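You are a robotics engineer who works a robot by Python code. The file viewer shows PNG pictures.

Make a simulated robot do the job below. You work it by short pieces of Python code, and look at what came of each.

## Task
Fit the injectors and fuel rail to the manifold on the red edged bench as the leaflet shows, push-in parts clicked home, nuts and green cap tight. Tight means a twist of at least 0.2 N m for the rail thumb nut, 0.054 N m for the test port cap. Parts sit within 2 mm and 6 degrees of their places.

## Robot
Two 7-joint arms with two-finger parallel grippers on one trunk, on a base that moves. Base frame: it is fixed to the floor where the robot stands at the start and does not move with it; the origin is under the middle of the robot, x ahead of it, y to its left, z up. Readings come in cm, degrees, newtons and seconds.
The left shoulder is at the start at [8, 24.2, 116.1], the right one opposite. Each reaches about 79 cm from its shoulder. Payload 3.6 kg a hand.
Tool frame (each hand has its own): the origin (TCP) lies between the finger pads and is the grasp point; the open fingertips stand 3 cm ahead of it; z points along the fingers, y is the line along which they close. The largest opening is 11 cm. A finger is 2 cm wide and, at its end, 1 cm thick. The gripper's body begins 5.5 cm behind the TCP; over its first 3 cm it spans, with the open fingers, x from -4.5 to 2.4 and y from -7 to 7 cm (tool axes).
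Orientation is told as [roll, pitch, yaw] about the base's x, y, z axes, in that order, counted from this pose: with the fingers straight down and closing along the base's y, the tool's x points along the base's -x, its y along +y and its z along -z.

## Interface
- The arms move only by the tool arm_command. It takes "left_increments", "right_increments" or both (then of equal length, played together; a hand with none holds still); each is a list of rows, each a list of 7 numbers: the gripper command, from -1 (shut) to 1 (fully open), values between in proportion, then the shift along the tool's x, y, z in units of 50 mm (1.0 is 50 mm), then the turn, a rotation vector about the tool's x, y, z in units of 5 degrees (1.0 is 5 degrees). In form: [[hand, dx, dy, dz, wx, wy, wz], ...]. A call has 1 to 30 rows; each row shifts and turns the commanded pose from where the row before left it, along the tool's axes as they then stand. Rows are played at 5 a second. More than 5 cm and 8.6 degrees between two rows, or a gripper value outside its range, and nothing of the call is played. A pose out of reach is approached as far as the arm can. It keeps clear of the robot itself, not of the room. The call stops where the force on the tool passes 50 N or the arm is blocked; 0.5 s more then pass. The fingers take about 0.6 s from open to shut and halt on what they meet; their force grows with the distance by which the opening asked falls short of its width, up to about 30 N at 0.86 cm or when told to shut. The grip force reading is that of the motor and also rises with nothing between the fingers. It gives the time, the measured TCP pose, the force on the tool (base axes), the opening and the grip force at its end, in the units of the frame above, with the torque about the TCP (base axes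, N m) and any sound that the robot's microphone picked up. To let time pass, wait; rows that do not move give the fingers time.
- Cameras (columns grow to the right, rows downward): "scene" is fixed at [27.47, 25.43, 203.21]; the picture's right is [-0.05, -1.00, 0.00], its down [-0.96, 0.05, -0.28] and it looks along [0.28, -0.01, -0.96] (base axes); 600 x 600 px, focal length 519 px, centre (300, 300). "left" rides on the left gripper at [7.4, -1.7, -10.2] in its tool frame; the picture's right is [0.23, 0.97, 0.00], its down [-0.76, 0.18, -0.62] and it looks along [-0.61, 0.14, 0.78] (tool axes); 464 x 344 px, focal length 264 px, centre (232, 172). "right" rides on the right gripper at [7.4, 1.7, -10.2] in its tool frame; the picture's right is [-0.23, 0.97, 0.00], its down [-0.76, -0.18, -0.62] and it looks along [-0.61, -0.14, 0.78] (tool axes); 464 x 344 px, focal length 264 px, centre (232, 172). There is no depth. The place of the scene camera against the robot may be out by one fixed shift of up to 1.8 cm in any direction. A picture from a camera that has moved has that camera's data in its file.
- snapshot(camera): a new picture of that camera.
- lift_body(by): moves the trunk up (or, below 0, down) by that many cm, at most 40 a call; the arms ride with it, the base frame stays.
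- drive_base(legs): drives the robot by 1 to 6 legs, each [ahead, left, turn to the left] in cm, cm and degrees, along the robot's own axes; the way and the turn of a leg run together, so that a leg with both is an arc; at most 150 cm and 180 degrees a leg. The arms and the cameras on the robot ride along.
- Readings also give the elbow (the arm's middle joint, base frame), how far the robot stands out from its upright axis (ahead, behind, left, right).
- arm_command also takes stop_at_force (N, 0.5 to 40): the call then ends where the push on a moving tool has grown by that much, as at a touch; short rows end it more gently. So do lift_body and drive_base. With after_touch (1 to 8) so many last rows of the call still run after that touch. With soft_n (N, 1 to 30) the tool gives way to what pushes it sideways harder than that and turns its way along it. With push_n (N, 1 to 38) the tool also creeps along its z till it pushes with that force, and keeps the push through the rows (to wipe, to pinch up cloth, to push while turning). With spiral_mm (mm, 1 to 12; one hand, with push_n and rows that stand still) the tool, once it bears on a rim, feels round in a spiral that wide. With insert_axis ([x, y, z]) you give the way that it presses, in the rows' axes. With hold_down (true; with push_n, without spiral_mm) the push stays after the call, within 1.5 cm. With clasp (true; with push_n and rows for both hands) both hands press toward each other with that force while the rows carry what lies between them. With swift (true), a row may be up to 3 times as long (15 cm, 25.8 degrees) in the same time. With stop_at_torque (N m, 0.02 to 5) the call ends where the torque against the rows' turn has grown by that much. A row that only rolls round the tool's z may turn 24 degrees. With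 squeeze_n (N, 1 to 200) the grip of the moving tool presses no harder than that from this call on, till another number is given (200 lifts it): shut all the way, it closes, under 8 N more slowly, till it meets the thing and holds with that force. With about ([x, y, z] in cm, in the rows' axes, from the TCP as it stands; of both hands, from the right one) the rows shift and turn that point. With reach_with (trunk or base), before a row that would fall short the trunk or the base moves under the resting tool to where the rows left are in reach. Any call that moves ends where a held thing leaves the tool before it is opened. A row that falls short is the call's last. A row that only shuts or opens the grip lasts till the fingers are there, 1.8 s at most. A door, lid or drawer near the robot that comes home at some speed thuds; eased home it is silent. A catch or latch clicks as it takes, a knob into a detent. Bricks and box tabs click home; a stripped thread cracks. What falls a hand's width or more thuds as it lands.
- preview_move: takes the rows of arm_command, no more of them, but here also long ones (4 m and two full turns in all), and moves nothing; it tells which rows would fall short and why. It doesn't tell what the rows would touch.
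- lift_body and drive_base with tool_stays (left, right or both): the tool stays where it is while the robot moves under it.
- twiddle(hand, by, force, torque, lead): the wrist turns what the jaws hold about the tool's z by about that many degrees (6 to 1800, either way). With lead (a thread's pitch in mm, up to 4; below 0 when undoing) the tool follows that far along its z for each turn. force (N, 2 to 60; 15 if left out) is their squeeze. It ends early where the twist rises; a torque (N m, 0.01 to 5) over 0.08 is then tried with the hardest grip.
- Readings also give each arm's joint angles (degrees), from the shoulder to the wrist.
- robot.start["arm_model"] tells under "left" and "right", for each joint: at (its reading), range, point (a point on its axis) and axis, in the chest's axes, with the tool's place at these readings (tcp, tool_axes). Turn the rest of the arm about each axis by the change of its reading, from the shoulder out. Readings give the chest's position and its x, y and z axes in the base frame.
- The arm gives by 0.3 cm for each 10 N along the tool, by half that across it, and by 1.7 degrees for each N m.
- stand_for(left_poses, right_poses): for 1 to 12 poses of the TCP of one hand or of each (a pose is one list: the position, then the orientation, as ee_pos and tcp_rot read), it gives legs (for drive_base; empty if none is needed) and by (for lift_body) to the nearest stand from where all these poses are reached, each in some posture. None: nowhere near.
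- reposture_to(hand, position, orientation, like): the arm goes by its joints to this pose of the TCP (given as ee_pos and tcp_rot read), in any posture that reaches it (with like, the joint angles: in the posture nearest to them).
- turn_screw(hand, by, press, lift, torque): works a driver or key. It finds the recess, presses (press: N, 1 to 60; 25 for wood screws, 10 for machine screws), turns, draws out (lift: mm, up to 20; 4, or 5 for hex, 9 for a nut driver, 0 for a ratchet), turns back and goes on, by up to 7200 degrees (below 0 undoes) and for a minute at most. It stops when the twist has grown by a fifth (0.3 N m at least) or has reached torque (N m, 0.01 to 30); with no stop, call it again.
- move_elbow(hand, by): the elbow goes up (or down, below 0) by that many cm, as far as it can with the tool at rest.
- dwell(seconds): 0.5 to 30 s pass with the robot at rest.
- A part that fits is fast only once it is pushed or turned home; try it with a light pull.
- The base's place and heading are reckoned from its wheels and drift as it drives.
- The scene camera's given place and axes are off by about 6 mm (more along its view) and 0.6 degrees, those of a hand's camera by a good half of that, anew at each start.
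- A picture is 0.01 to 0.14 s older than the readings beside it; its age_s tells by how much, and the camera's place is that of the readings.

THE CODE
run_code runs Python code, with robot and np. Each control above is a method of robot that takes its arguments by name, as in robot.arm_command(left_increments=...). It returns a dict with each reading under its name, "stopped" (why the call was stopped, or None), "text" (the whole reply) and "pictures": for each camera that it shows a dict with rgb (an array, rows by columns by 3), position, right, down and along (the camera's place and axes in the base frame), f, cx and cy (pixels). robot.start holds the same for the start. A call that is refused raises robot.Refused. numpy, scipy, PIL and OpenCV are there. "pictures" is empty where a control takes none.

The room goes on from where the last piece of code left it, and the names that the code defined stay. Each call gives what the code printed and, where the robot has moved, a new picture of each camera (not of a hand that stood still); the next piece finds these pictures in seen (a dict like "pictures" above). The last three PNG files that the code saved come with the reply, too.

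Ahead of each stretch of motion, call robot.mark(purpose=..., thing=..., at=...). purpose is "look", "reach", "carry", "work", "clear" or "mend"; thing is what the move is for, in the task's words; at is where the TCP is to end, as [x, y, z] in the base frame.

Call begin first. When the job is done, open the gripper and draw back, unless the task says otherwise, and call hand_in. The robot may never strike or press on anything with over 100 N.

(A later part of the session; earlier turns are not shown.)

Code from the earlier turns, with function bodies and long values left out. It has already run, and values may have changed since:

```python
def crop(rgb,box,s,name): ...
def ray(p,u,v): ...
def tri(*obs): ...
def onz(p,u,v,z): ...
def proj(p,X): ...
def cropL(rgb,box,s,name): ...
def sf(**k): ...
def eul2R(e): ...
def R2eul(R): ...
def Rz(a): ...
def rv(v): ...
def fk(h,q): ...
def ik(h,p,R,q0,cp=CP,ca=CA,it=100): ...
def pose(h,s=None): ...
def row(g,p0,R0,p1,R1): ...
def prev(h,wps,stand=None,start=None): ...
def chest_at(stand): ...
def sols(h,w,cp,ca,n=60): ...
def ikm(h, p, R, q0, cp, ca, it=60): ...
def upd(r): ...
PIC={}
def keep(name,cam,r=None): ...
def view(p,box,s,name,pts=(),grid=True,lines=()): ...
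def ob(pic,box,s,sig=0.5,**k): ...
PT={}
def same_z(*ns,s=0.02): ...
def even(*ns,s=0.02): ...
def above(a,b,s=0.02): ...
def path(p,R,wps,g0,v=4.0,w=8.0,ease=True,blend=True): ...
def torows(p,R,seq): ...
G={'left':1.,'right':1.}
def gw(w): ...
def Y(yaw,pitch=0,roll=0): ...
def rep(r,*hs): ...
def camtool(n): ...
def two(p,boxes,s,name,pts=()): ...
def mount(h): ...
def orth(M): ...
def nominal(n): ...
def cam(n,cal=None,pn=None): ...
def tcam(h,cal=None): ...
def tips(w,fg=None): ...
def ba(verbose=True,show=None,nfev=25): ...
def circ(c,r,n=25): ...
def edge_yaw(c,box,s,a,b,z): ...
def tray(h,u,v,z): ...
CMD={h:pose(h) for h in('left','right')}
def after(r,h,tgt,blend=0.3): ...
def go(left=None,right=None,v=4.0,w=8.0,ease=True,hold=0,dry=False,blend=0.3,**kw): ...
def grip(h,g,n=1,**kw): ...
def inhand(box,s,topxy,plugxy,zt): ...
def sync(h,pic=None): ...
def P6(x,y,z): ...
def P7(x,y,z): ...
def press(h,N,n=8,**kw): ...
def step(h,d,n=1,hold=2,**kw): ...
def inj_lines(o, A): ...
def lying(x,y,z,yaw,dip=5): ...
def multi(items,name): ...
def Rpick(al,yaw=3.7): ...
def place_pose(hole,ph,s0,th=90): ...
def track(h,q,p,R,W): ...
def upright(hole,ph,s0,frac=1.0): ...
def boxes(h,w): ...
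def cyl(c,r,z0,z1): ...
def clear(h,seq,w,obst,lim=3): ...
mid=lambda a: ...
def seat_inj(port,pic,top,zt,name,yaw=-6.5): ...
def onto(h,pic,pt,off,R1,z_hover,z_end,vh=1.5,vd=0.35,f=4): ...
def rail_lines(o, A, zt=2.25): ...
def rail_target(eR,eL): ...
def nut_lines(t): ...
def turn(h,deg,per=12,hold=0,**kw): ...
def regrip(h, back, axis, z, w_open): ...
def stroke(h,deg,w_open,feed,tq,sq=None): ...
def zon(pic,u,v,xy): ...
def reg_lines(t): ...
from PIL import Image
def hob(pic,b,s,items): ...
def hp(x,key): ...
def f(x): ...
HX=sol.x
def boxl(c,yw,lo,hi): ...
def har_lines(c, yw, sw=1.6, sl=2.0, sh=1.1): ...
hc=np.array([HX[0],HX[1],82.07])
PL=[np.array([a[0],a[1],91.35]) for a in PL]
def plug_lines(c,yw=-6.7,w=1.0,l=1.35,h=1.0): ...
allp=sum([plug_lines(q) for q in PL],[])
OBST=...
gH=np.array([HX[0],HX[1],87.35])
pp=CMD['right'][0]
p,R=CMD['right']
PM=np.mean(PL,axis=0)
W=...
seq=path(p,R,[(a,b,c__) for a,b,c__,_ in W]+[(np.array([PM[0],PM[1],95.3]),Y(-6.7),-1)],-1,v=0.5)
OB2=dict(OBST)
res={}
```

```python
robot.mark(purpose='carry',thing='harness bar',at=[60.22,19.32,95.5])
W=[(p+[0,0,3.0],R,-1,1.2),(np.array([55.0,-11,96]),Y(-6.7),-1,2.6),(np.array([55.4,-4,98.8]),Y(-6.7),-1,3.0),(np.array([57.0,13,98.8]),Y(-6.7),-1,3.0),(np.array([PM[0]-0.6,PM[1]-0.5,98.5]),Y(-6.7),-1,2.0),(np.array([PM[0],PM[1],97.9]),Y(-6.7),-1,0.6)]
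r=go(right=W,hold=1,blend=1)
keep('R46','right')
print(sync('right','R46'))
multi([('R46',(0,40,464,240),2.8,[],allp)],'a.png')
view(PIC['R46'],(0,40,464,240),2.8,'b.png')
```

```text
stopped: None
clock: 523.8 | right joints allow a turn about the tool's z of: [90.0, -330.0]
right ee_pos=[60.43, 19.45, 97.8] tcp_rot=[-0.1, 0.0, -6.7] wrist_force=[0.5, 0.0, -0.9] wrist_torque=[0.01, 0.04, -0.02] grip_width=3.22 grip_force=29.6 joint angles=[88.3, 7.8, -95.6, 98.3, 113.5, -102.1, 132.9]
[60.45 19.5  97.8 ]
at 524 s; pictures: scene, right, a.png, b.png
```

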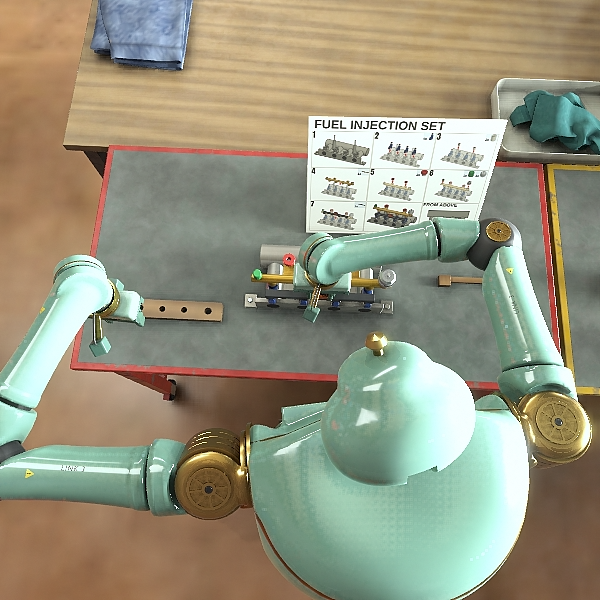

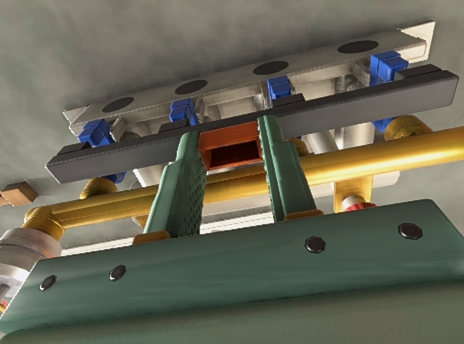

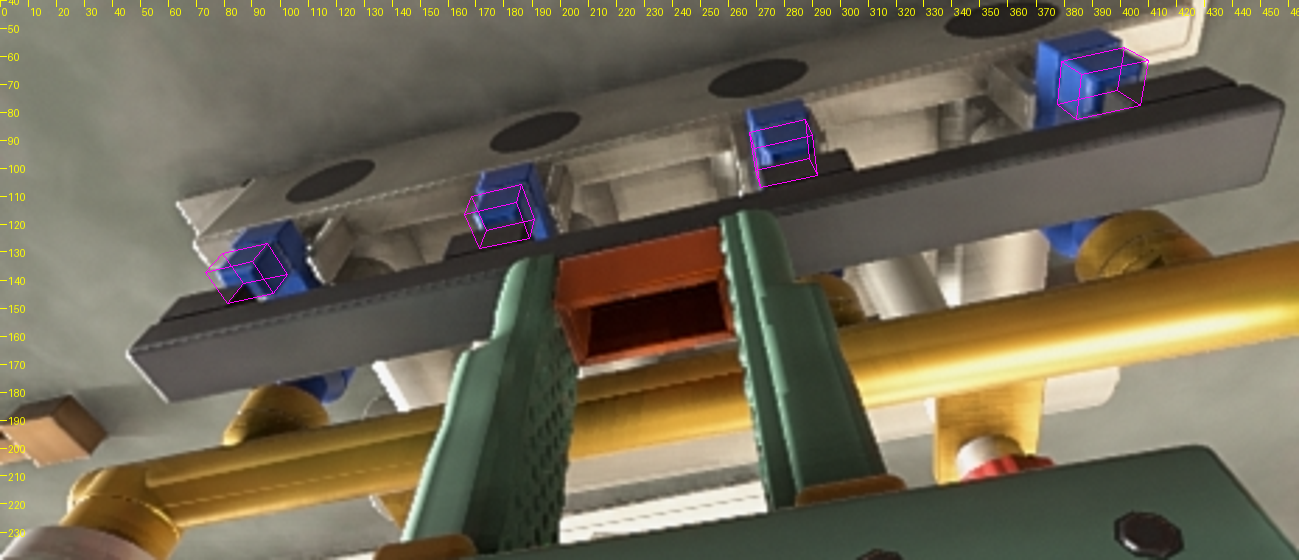

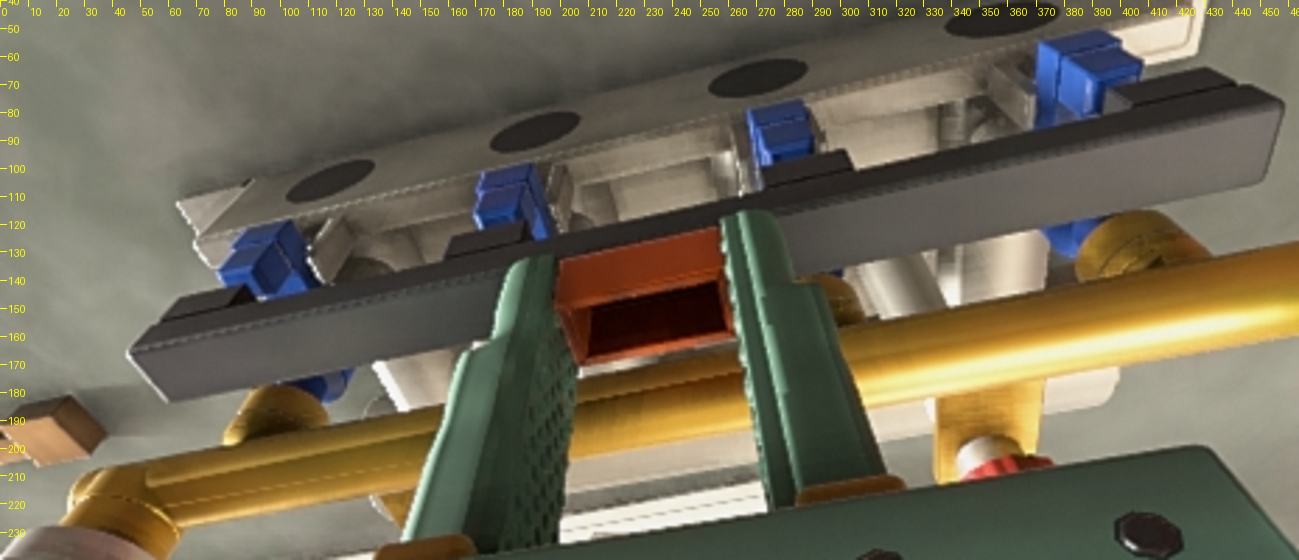

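```python
P_=PIC['R46']
def four(P_,boxes_,s,name):
    ims=[]
    for b in boxes_:
        im=np.array(Image.fromarray(P_['rgb']).crop(b).resize(((b[2]-b[0])*s,(b[3]-b[1])*s),Image.BICUBIC)).astype(float)
        ims.append(Image.fromarray((255*(im/255)**0.65).astype(np.uint8)))
    w,h=ims[0].size;o=Image.new('RGB',(2*w,2*h))
    for i,im in enumerate(ims): o.paste(im,((i%2)*w,(i//2)*h))
    o.save(name)
B4=[(50,110,120,165),(145,90,215,145),(250,65,320,120),(370,45,440,100)]
four(P_,B4,9,'a.png')
```

```text
at 524 s; pictures: a.png
```

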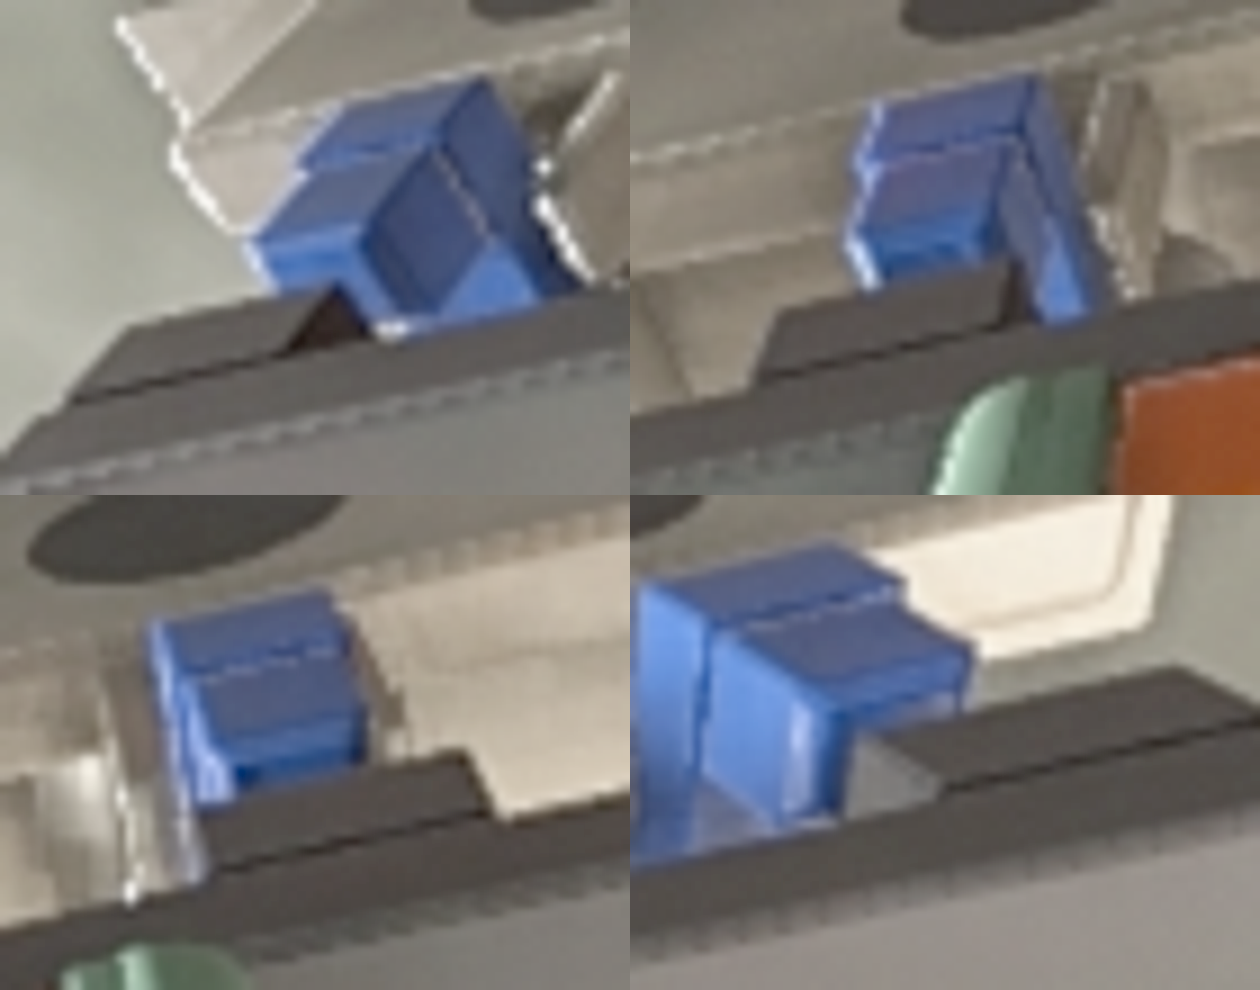

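```python
OFF=[(0,0),(630,0),(0,495),(630,495)]
def uv(i,x,y,B=B4): return (B[i][0]+(x-OFF[i][0])/9,B[i][1]+(y-OFF[i][1])/9)
SO=[[(125,328),(334,286)],[(778,312),(1008,258)],[(200,808),(465,747)],[(855,735),(1185,664)]]
PB=[[(305,178),(435,145)],[(868,168),(1010,137)],[(188,680),(342,645)],[(730,632),(895,597)]]
PC=[[(252,240),(362,222)],[(850,235),(995,200)],[(215,742),(365,708)],[(800,680),(972,645)]]
def solve(D,z0):
    def X(z): return np.array([[tray('right',*uv(i,*q),z) for q in D[i]] for i in range(4)])
    z=z0
    for _ in range(5):
        m=X(z).mean(1);sp=np.polyfit(range(4),m[:,1],1)[0];z=-10.2+(z+10.2)*7.2/sp
    A=X(z);m=A.mean(1)
    print('z',round(z,2),'mid',m.mean(0).round(2),'slope deg',round(np.degrees(np.polyfit(m[:,1],m[:,0],1)[0]),2),'x',m[:,0].round(2),'y',m[:,1].round(2),'len',(A[:,1,1]-A[:,0,1]).round(2))
    return m
ms=solve(SO,5.2);mb=solve(PB,7.5);mc=solve(PC,6.6)
p,R=CMD['right'];print(np.round([(q-p)@R for q in PL],2))
# bar top corners in tool
for q in [(127,353),(169,402),(1284,103),(1265,182)]: print(tray('right',q[0]/2.8,40+q[1]/2.8,3.06))
for q in [(556,303),(582,366),(730,266),(738,336)]: print(tray('right',q[0]/2.8,40+q[1]/2.8,1.46))
```

```text
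z 5.17 mid [0.79 0.03 5.17] slope deg 0.19 x [0.75 0.78 0.79 0.82] y [-10.77  -3.59   3.66  10.81] len [1.76 1.76 1.78 1.95]
z 7.71 mid [ 0.64 -0.06  7.71] slope deg 0.15 x [0.6  0.65 0.67 0.66] y [-10.84  -3.7    3.56  10.74] len [1.24 1.2  1.17 1.12]
z 6.58 mid [ 0.63 -0.07  6.58] slope deg 0.13 x [0.6  0.63 0.62 0.66] y [-10.89  -3.66   3.57  10.7 ] len [0.96 1.18 1.09 1.11]
[[  0.2   10.6    6.43]
 [  0.21   3.4    6.45]
 [  0.21  -3.79   6.46]
 [  0.21 -10.98   6.47]]
[  0.71 -11.83   3.06]
[ -0.79 -11.82   3.06]
[ 0.78 11.87  3.06]
[-0.78 11.95  3.06]
[ 0.71 -1.59  1.46]
[-0.84 -1.55  1.46]
[0.74 1.72 1.46]
[-0.84  1.61  1.46]
at 524 s; pictures: none, as the robot has not moved
```

```python
a=p+0.8*(R@np.array([0.19,-0.09,0]));print(a)
r=go(right=[(np.array([a[0],a[1],96.9]),Y(-6.7),-1,0.45),(np.array([a[0],a[1],95.3]),Y(-6.7),-1,0.3)],stop_at_force=5,blend=0.5)
keep('R47','right')
print(sync('right','R47'))
four(PIC['R47'],B4,9,'a.png')
```

```text
[60.29 19.44 97.8 ]
stopped: stopped in row 8 (right hand): the force on the tool changed by as much as was asked; the commanded pose now lies on the row's line, as far along as the tool got
clock: 525.9 | right joints allow a turn about the tool's z of: [40.0, -320.0] | heard: snap | stopped in row 8 (right hand): the force on the tool changed by as much as was asked; the commanded pose now lies on the row's line, as far along as the tool got
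right ee_pos=[60.26, 19.23, 95.65] tcp_rot=[-0.1, 0.0, -6.8] wrist_force=[1.4, -2.4, -2.5] wrist_torque=[-0.01, -0.04, -0.01] grip_width=3.22 grip_force=30.0 joint angles=[85.8, 7.8, -96.8, 97.8, 110.0, -100.5, 132.2]
[60.22 19.33 95.62]
at 526 s; pictures: scene, right, a.png
```

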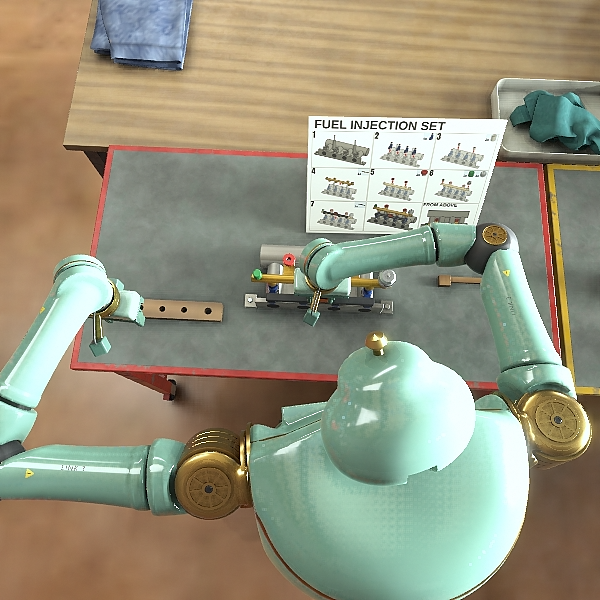

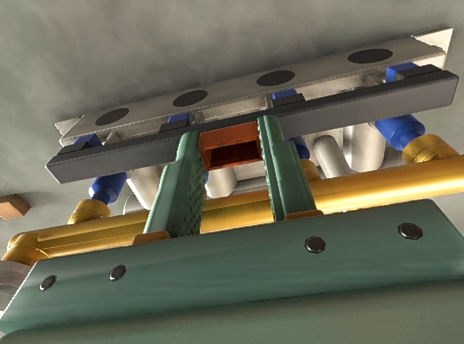

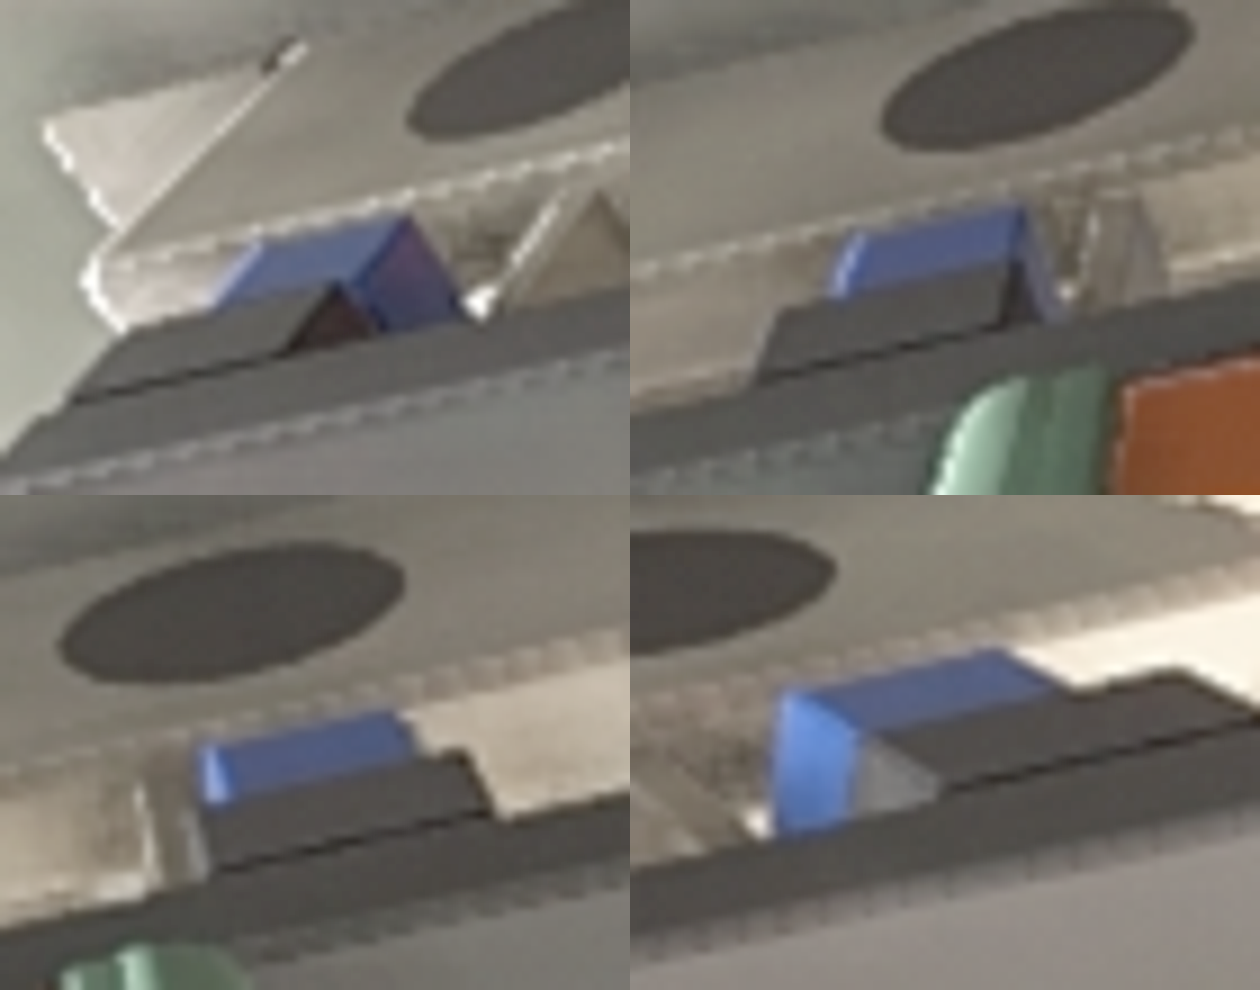

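```python
robot.mark(purpose='work',thing='harness bar',at=[60.22,19.33,95.55])
r=press('right',18,n=6)
print(r.get('right_mean force'), r.get('heard'))
keep('R48','right')
four(PIC['R48'],B4,9,'a.png')
```

```text
stopped: None
clock: 527.4 | right joints allow a turn about the tool's z of: [40.0, -320.0]
right ee_pos=[60.25, 19.24, 95.65] tcp_rot=[-0.1, -0.1, -6.8] wrist_force=[0.8, -6.7, 19.7] wrist_torque=[-0.07, 0.12, 0.02] grip_width=3.22 grip_force=30.1 joint angles=[85.8, 7.6, -96.9, 97.3, 110.1, -100.4, 132.0]
[0.79, -6.01, 15.78] None
at 527 s; pictures: scene, a.png
```

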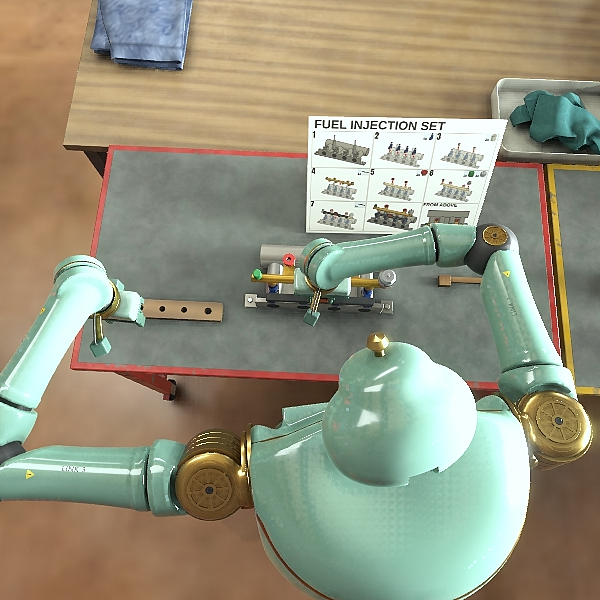

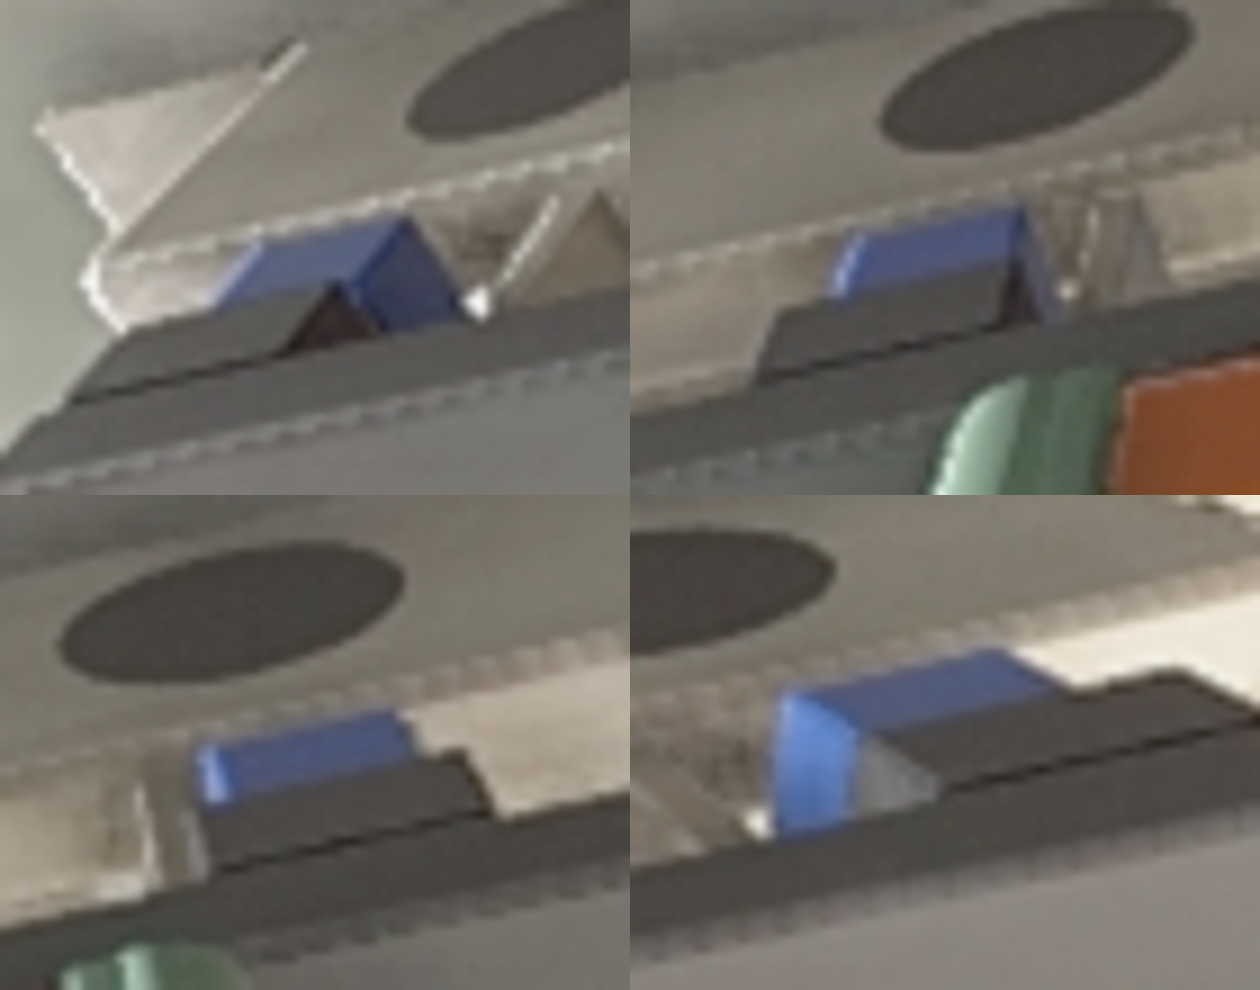

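```python
r=step('right',[0,0,-1.05],n=3,hold=3)
print(r.get('right_mean force'), r.get('heard'))
keep('R49','right')
four(PIC['R49'],B4,9,'a.png')
```

```text
stopped: None
clock: 528.7 | right joints allow a turn about the tool's z of: [40.0, -320.0]
right ee_pos=[60.26, 19.24, 95.65] tcp_rot=[-0.1, 0.0, -6.8] wrist_force=[0.8, -2.9, -6.4] wrist_torque=[0.01, -0.06, -0.01] grip_width=3.22 grip_force=29.2 joint angles=[86.0, 7.7, -97.0, 97.8, 110.1, -100.2, 132.2]
[1.0, -3.38, -6.88] None
at 529 s; pictures: scene, a.png
```

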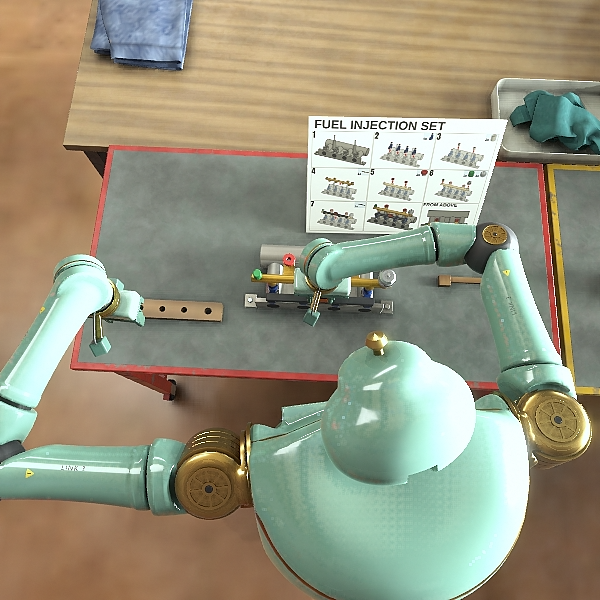

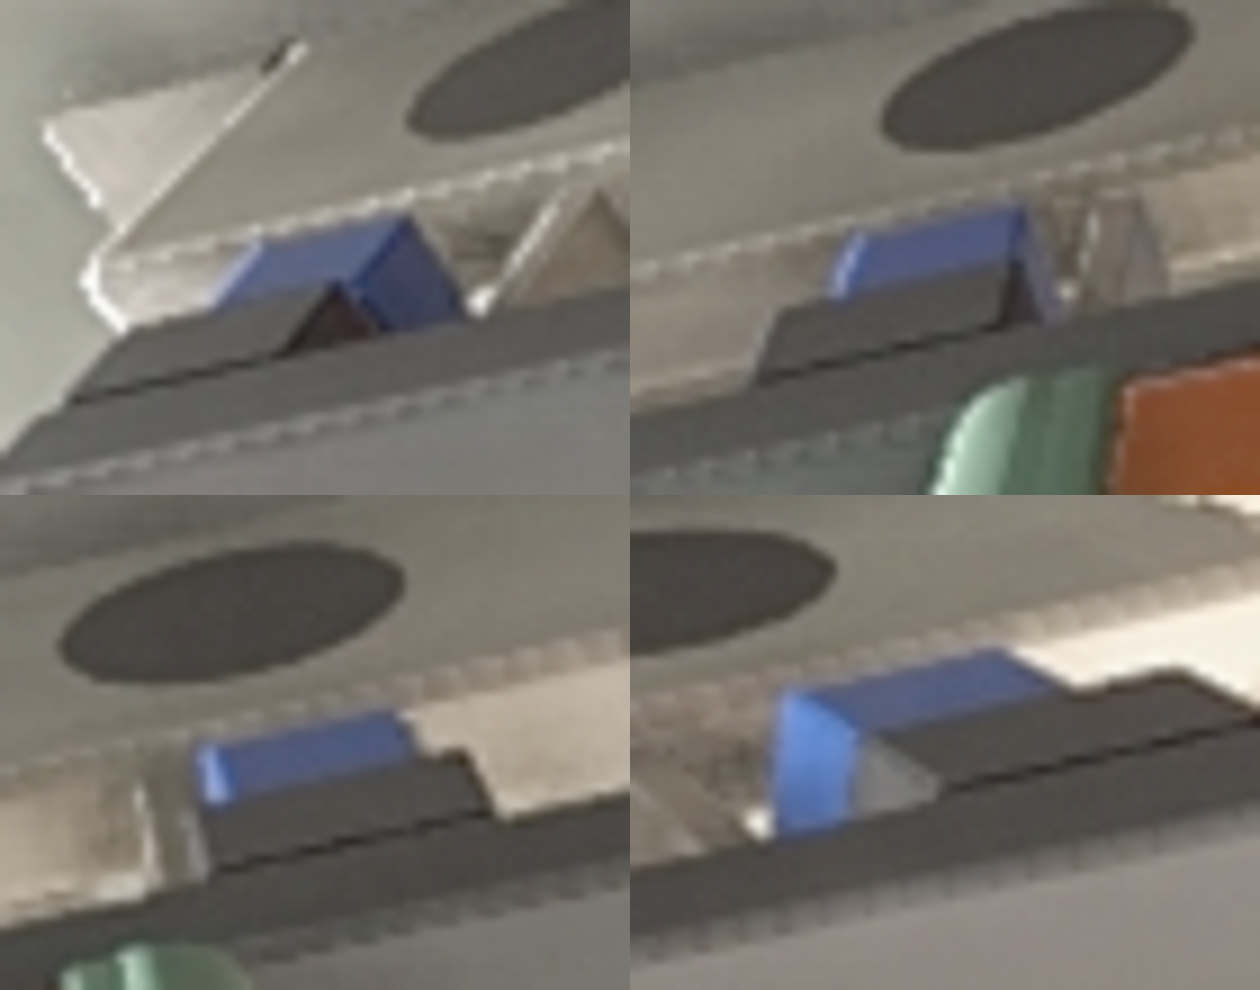

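```python
robot.mark(purpose='clear',thing='harness bar',at=[58,-14,110])
r=upd(robot.arm_command(right_increments=[[gw(5.0),0,0,0.02,0,0,0],[gw(5.0),0,0,0,0,0,0]]));G['right']=gw(5.0);rep(r,'right')
CMD['right']=pose('right');p,R=CMD['right']
W1=[(p+[-0.3,0,3.5],R,gw(5.0),1.8),(np.array([57.5,15,109]),Y(-6.7),gw(6.0),3.5)]
W2=[(np.array([58,-14,110]),Y(0),gw(7.0),4.5)]
go(right=W1+W2,dry=True)
clear('right',path(p,R,[(a,b,c__) for a,b,c__,_ in W1+W2],G['right'],v=0.7),None,OBST,lim=4)
r=go(right=W1,blend=1);keep('R50','right')
r=go(right=W2,blend=1);keep('R51','right');keep('S42','scene')
view(PIC['R50'],(0,0,464,240),2.8,'a.png',grid=False)
view(PIC['S42'],(230,225,410,325),7,'b.png',grid=False)
view(PIC['S42'],(300,110,510,240),6,'c.png',grid=False)
```

```text
stopped: None
clock: 529.2 | right joints allow a turn about the tool's z of: [40.0, -320.0]
right ee_pos=[60.19, 19.52, 95.92] tcp_rot=[-0.1, 0.0, -6.7] wrist_force=[0.0, 0.9, 0.4] wrist_torque=[0.0, -0.02, 0.01] grip_width=5.0 grip_force=0.0 joint angles=[86.2, 7.5, -96.9, 97.7, 110.4, -100.3, 132.3]
13 every row is in reach
{('tube', 'fing+'): 1.4, ('tube', 'fing-'): 1.4, ('tube', 'tip+'): 1.5, ('tube', 'tip-'): 1.5}
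stopped: None
clock: 531.3 | right joints allow a turn about the tool's z of: [80.0, -350.0]
right ee_pos=[57.25, 14.98, 108.91] tcp_rot=[0.3, 0.0, -6.6] wrist_force=[0.4, 0.0, 0.5] wrist_torque=[-0.01, -0.01, 0.01] grip_width=5.97 grip_force=0.1 joint angles=[104.6, 16.6, -91.7, 113.6, 131.2, -105.4, 140.0]
stopped: None
clock: 533.3 | right joints allow a turn about the tool's z of: [70.0, -300.0]
right ee_pos=[58.42, -14.46, 109.86] tcp_rot=[0.0, 0.0, -0.4] wrist_force=[0.7, -1.3, -0.2] wrist_torque=[-0.01, 0.01, -0.01] grip_width=6.98 grip_force=0.0 joint angles=[101.4, 73.3, -87.1, 130.7, 136.3, -117.3, 100.8]
at 533 s; pictures: scene, right, a.png, b.png, c.png
```

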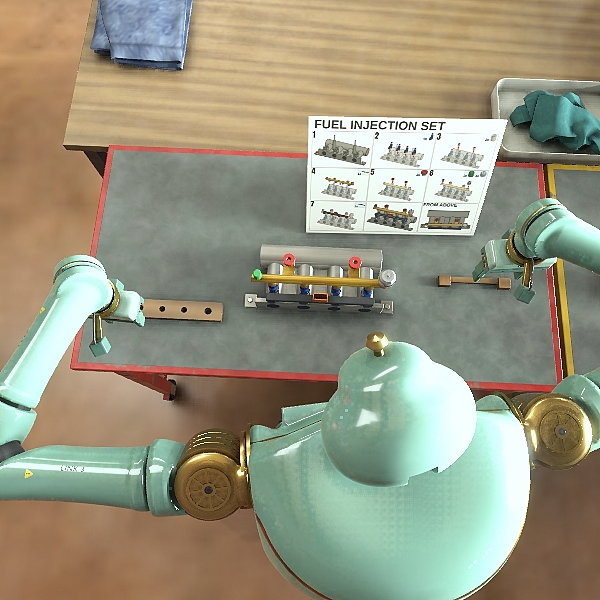

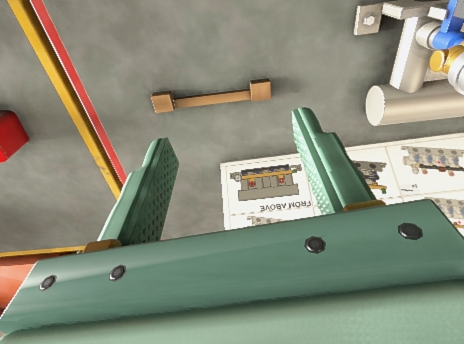

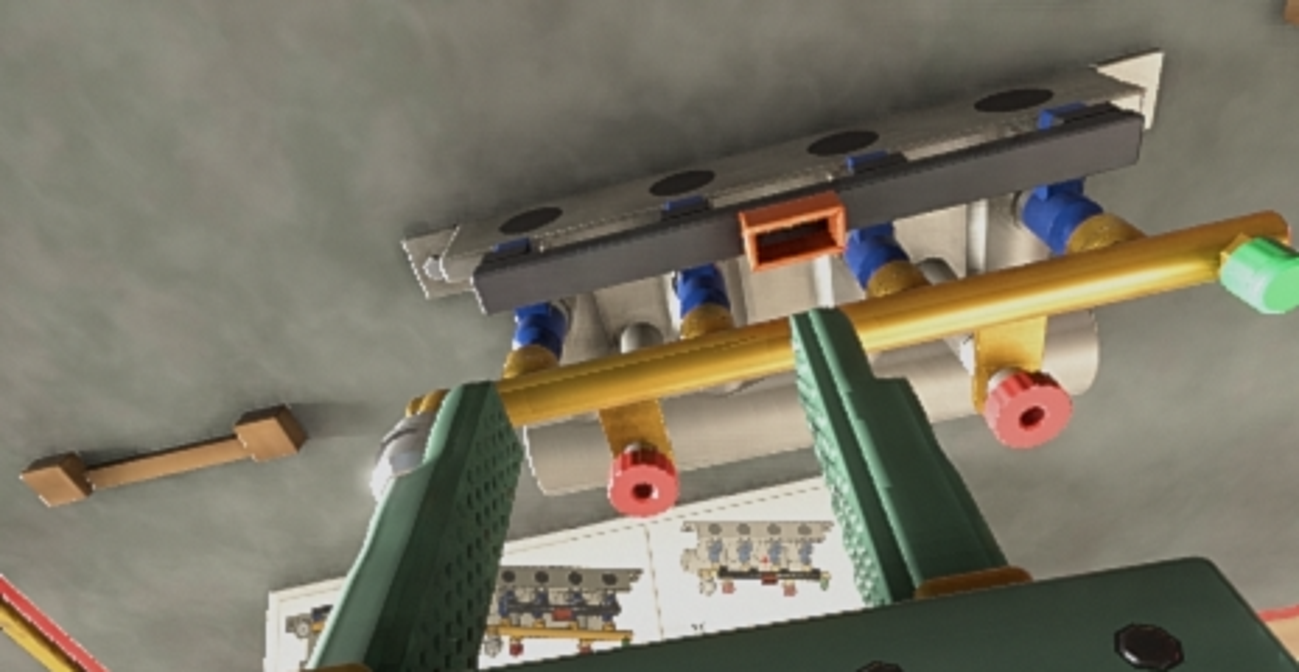

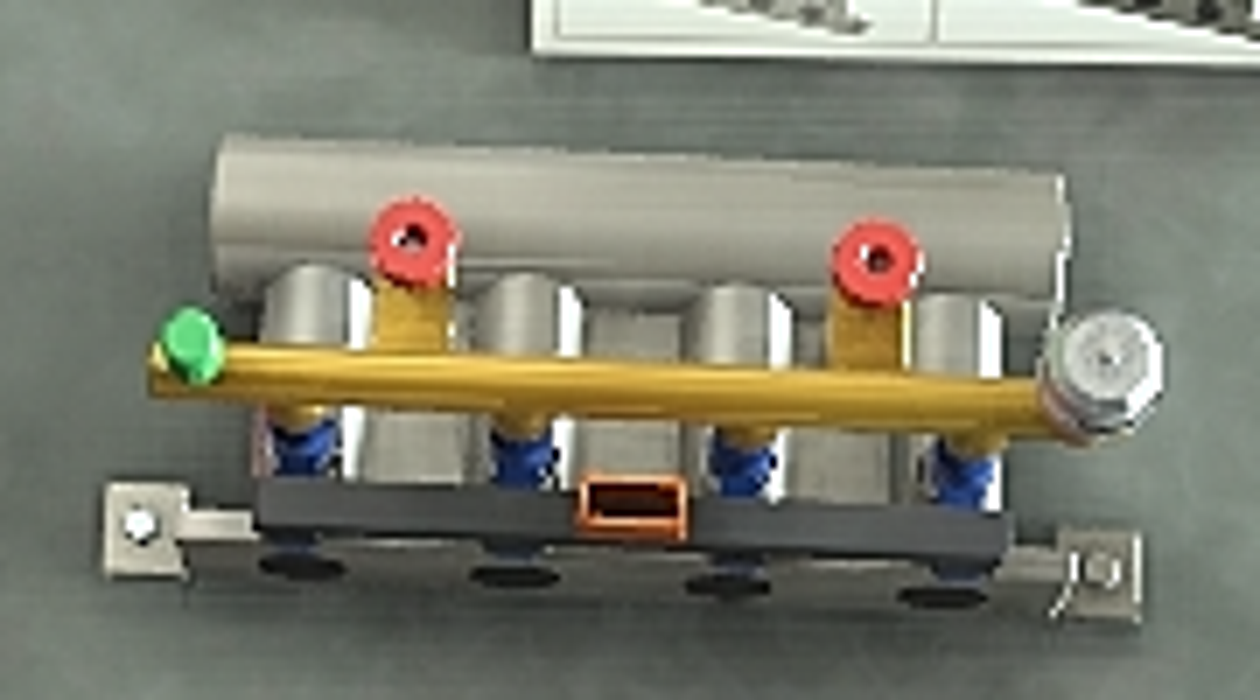

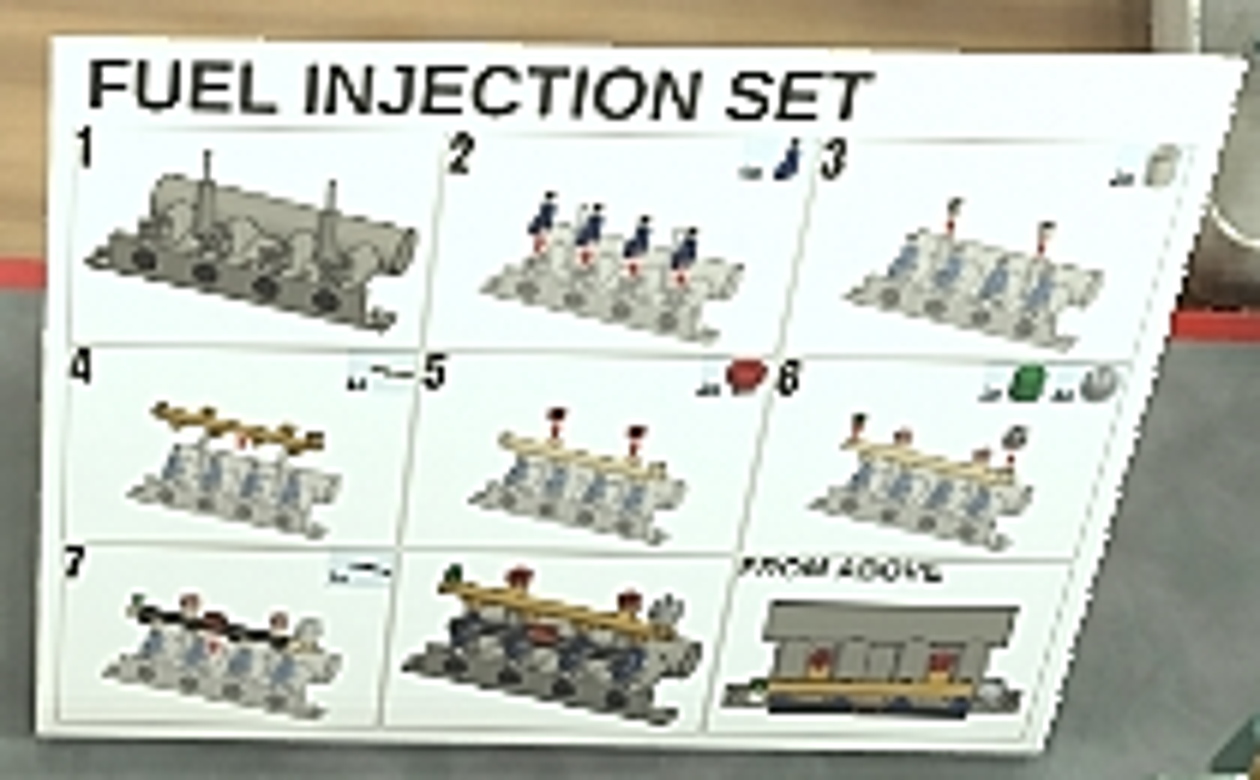

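```python
capc=np.array([65.14,32.68,96.52])
L=har_lines(np.array([PM[0],PM[1],90.45]),-6.7,sw=1.5,sl=1.8)[:12]+[circ(capc,0.87),circ(capc+[0,0,1.66],0.87),circ(PT['nutAF'],1.35),circ(PT['nutBF'],1.35)]
multi([('R50',(120,20,464,200),3.7,[],L)],'a.png')
multi([('S42',(235,240,410,320),7,[np.array([61.9,5.2,101.25]),capc+[0,0,1.66]],[])],'b.png')
a=Image.fromarray(PIC['S0']['rgb']);b=Image.fromarray(PIC['S42']['rgb']);o=Image.new('RGB',(1200,600));o.paste(a,(0,0));o.paste(b,(600,0));o.save('c.png')
```

```text
at 533 s; pictures: a.png, b.png, c.png
```

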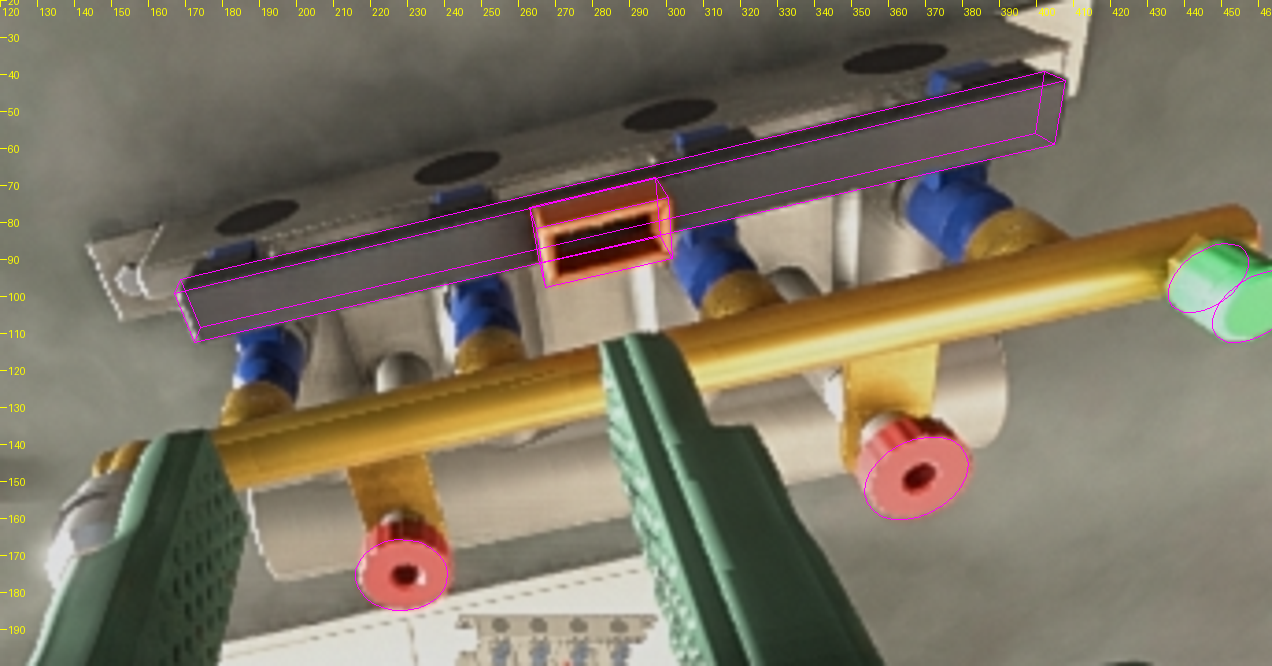

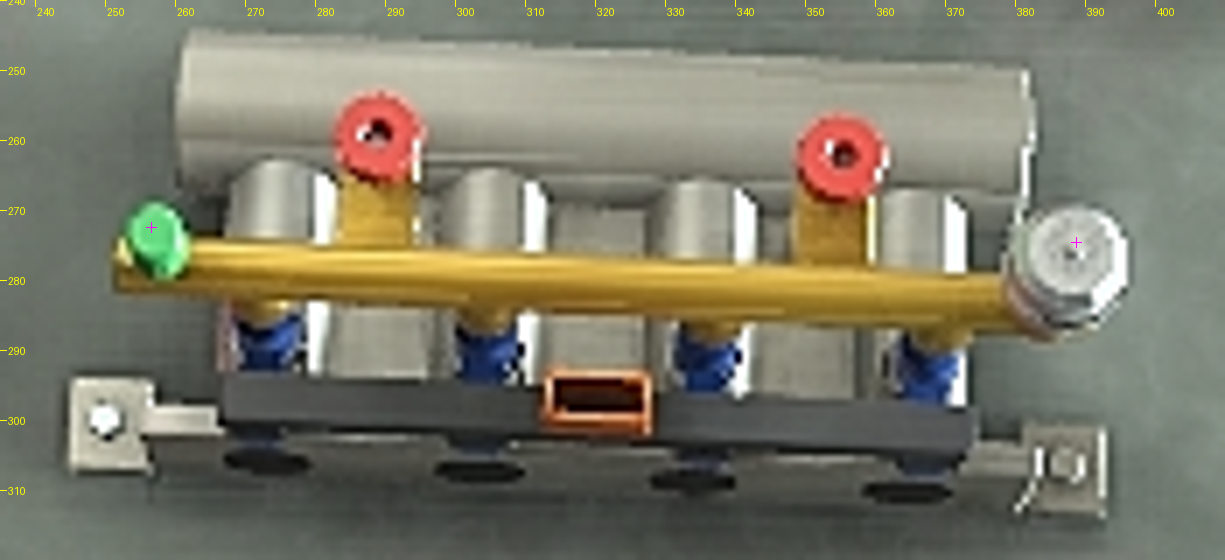

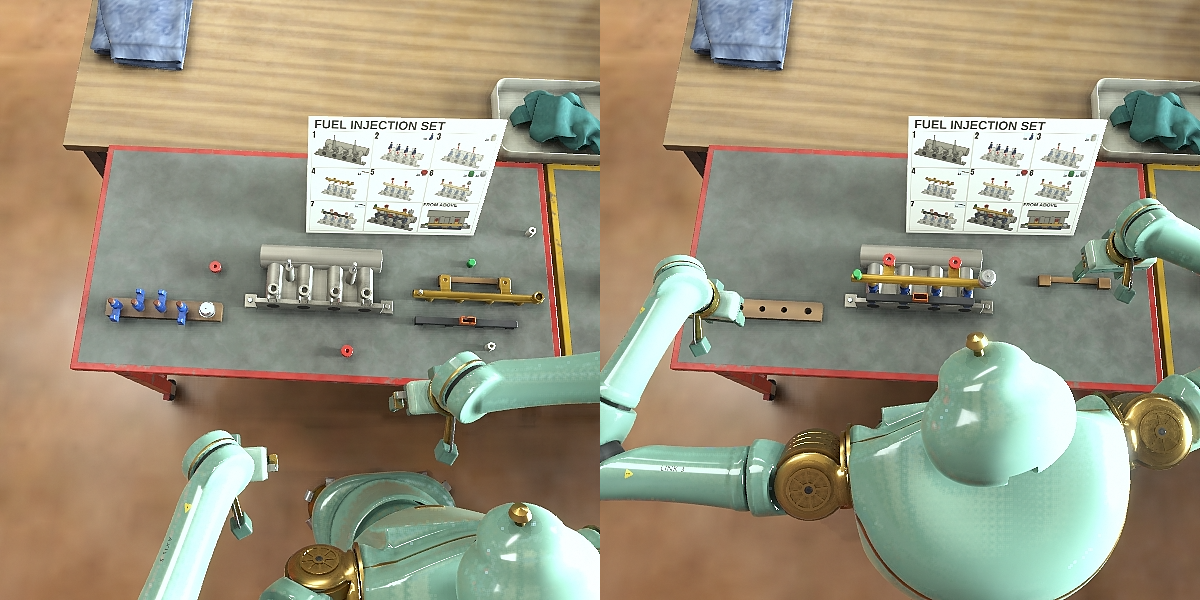

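Request:
hand_in()

```text
Handed in.
```

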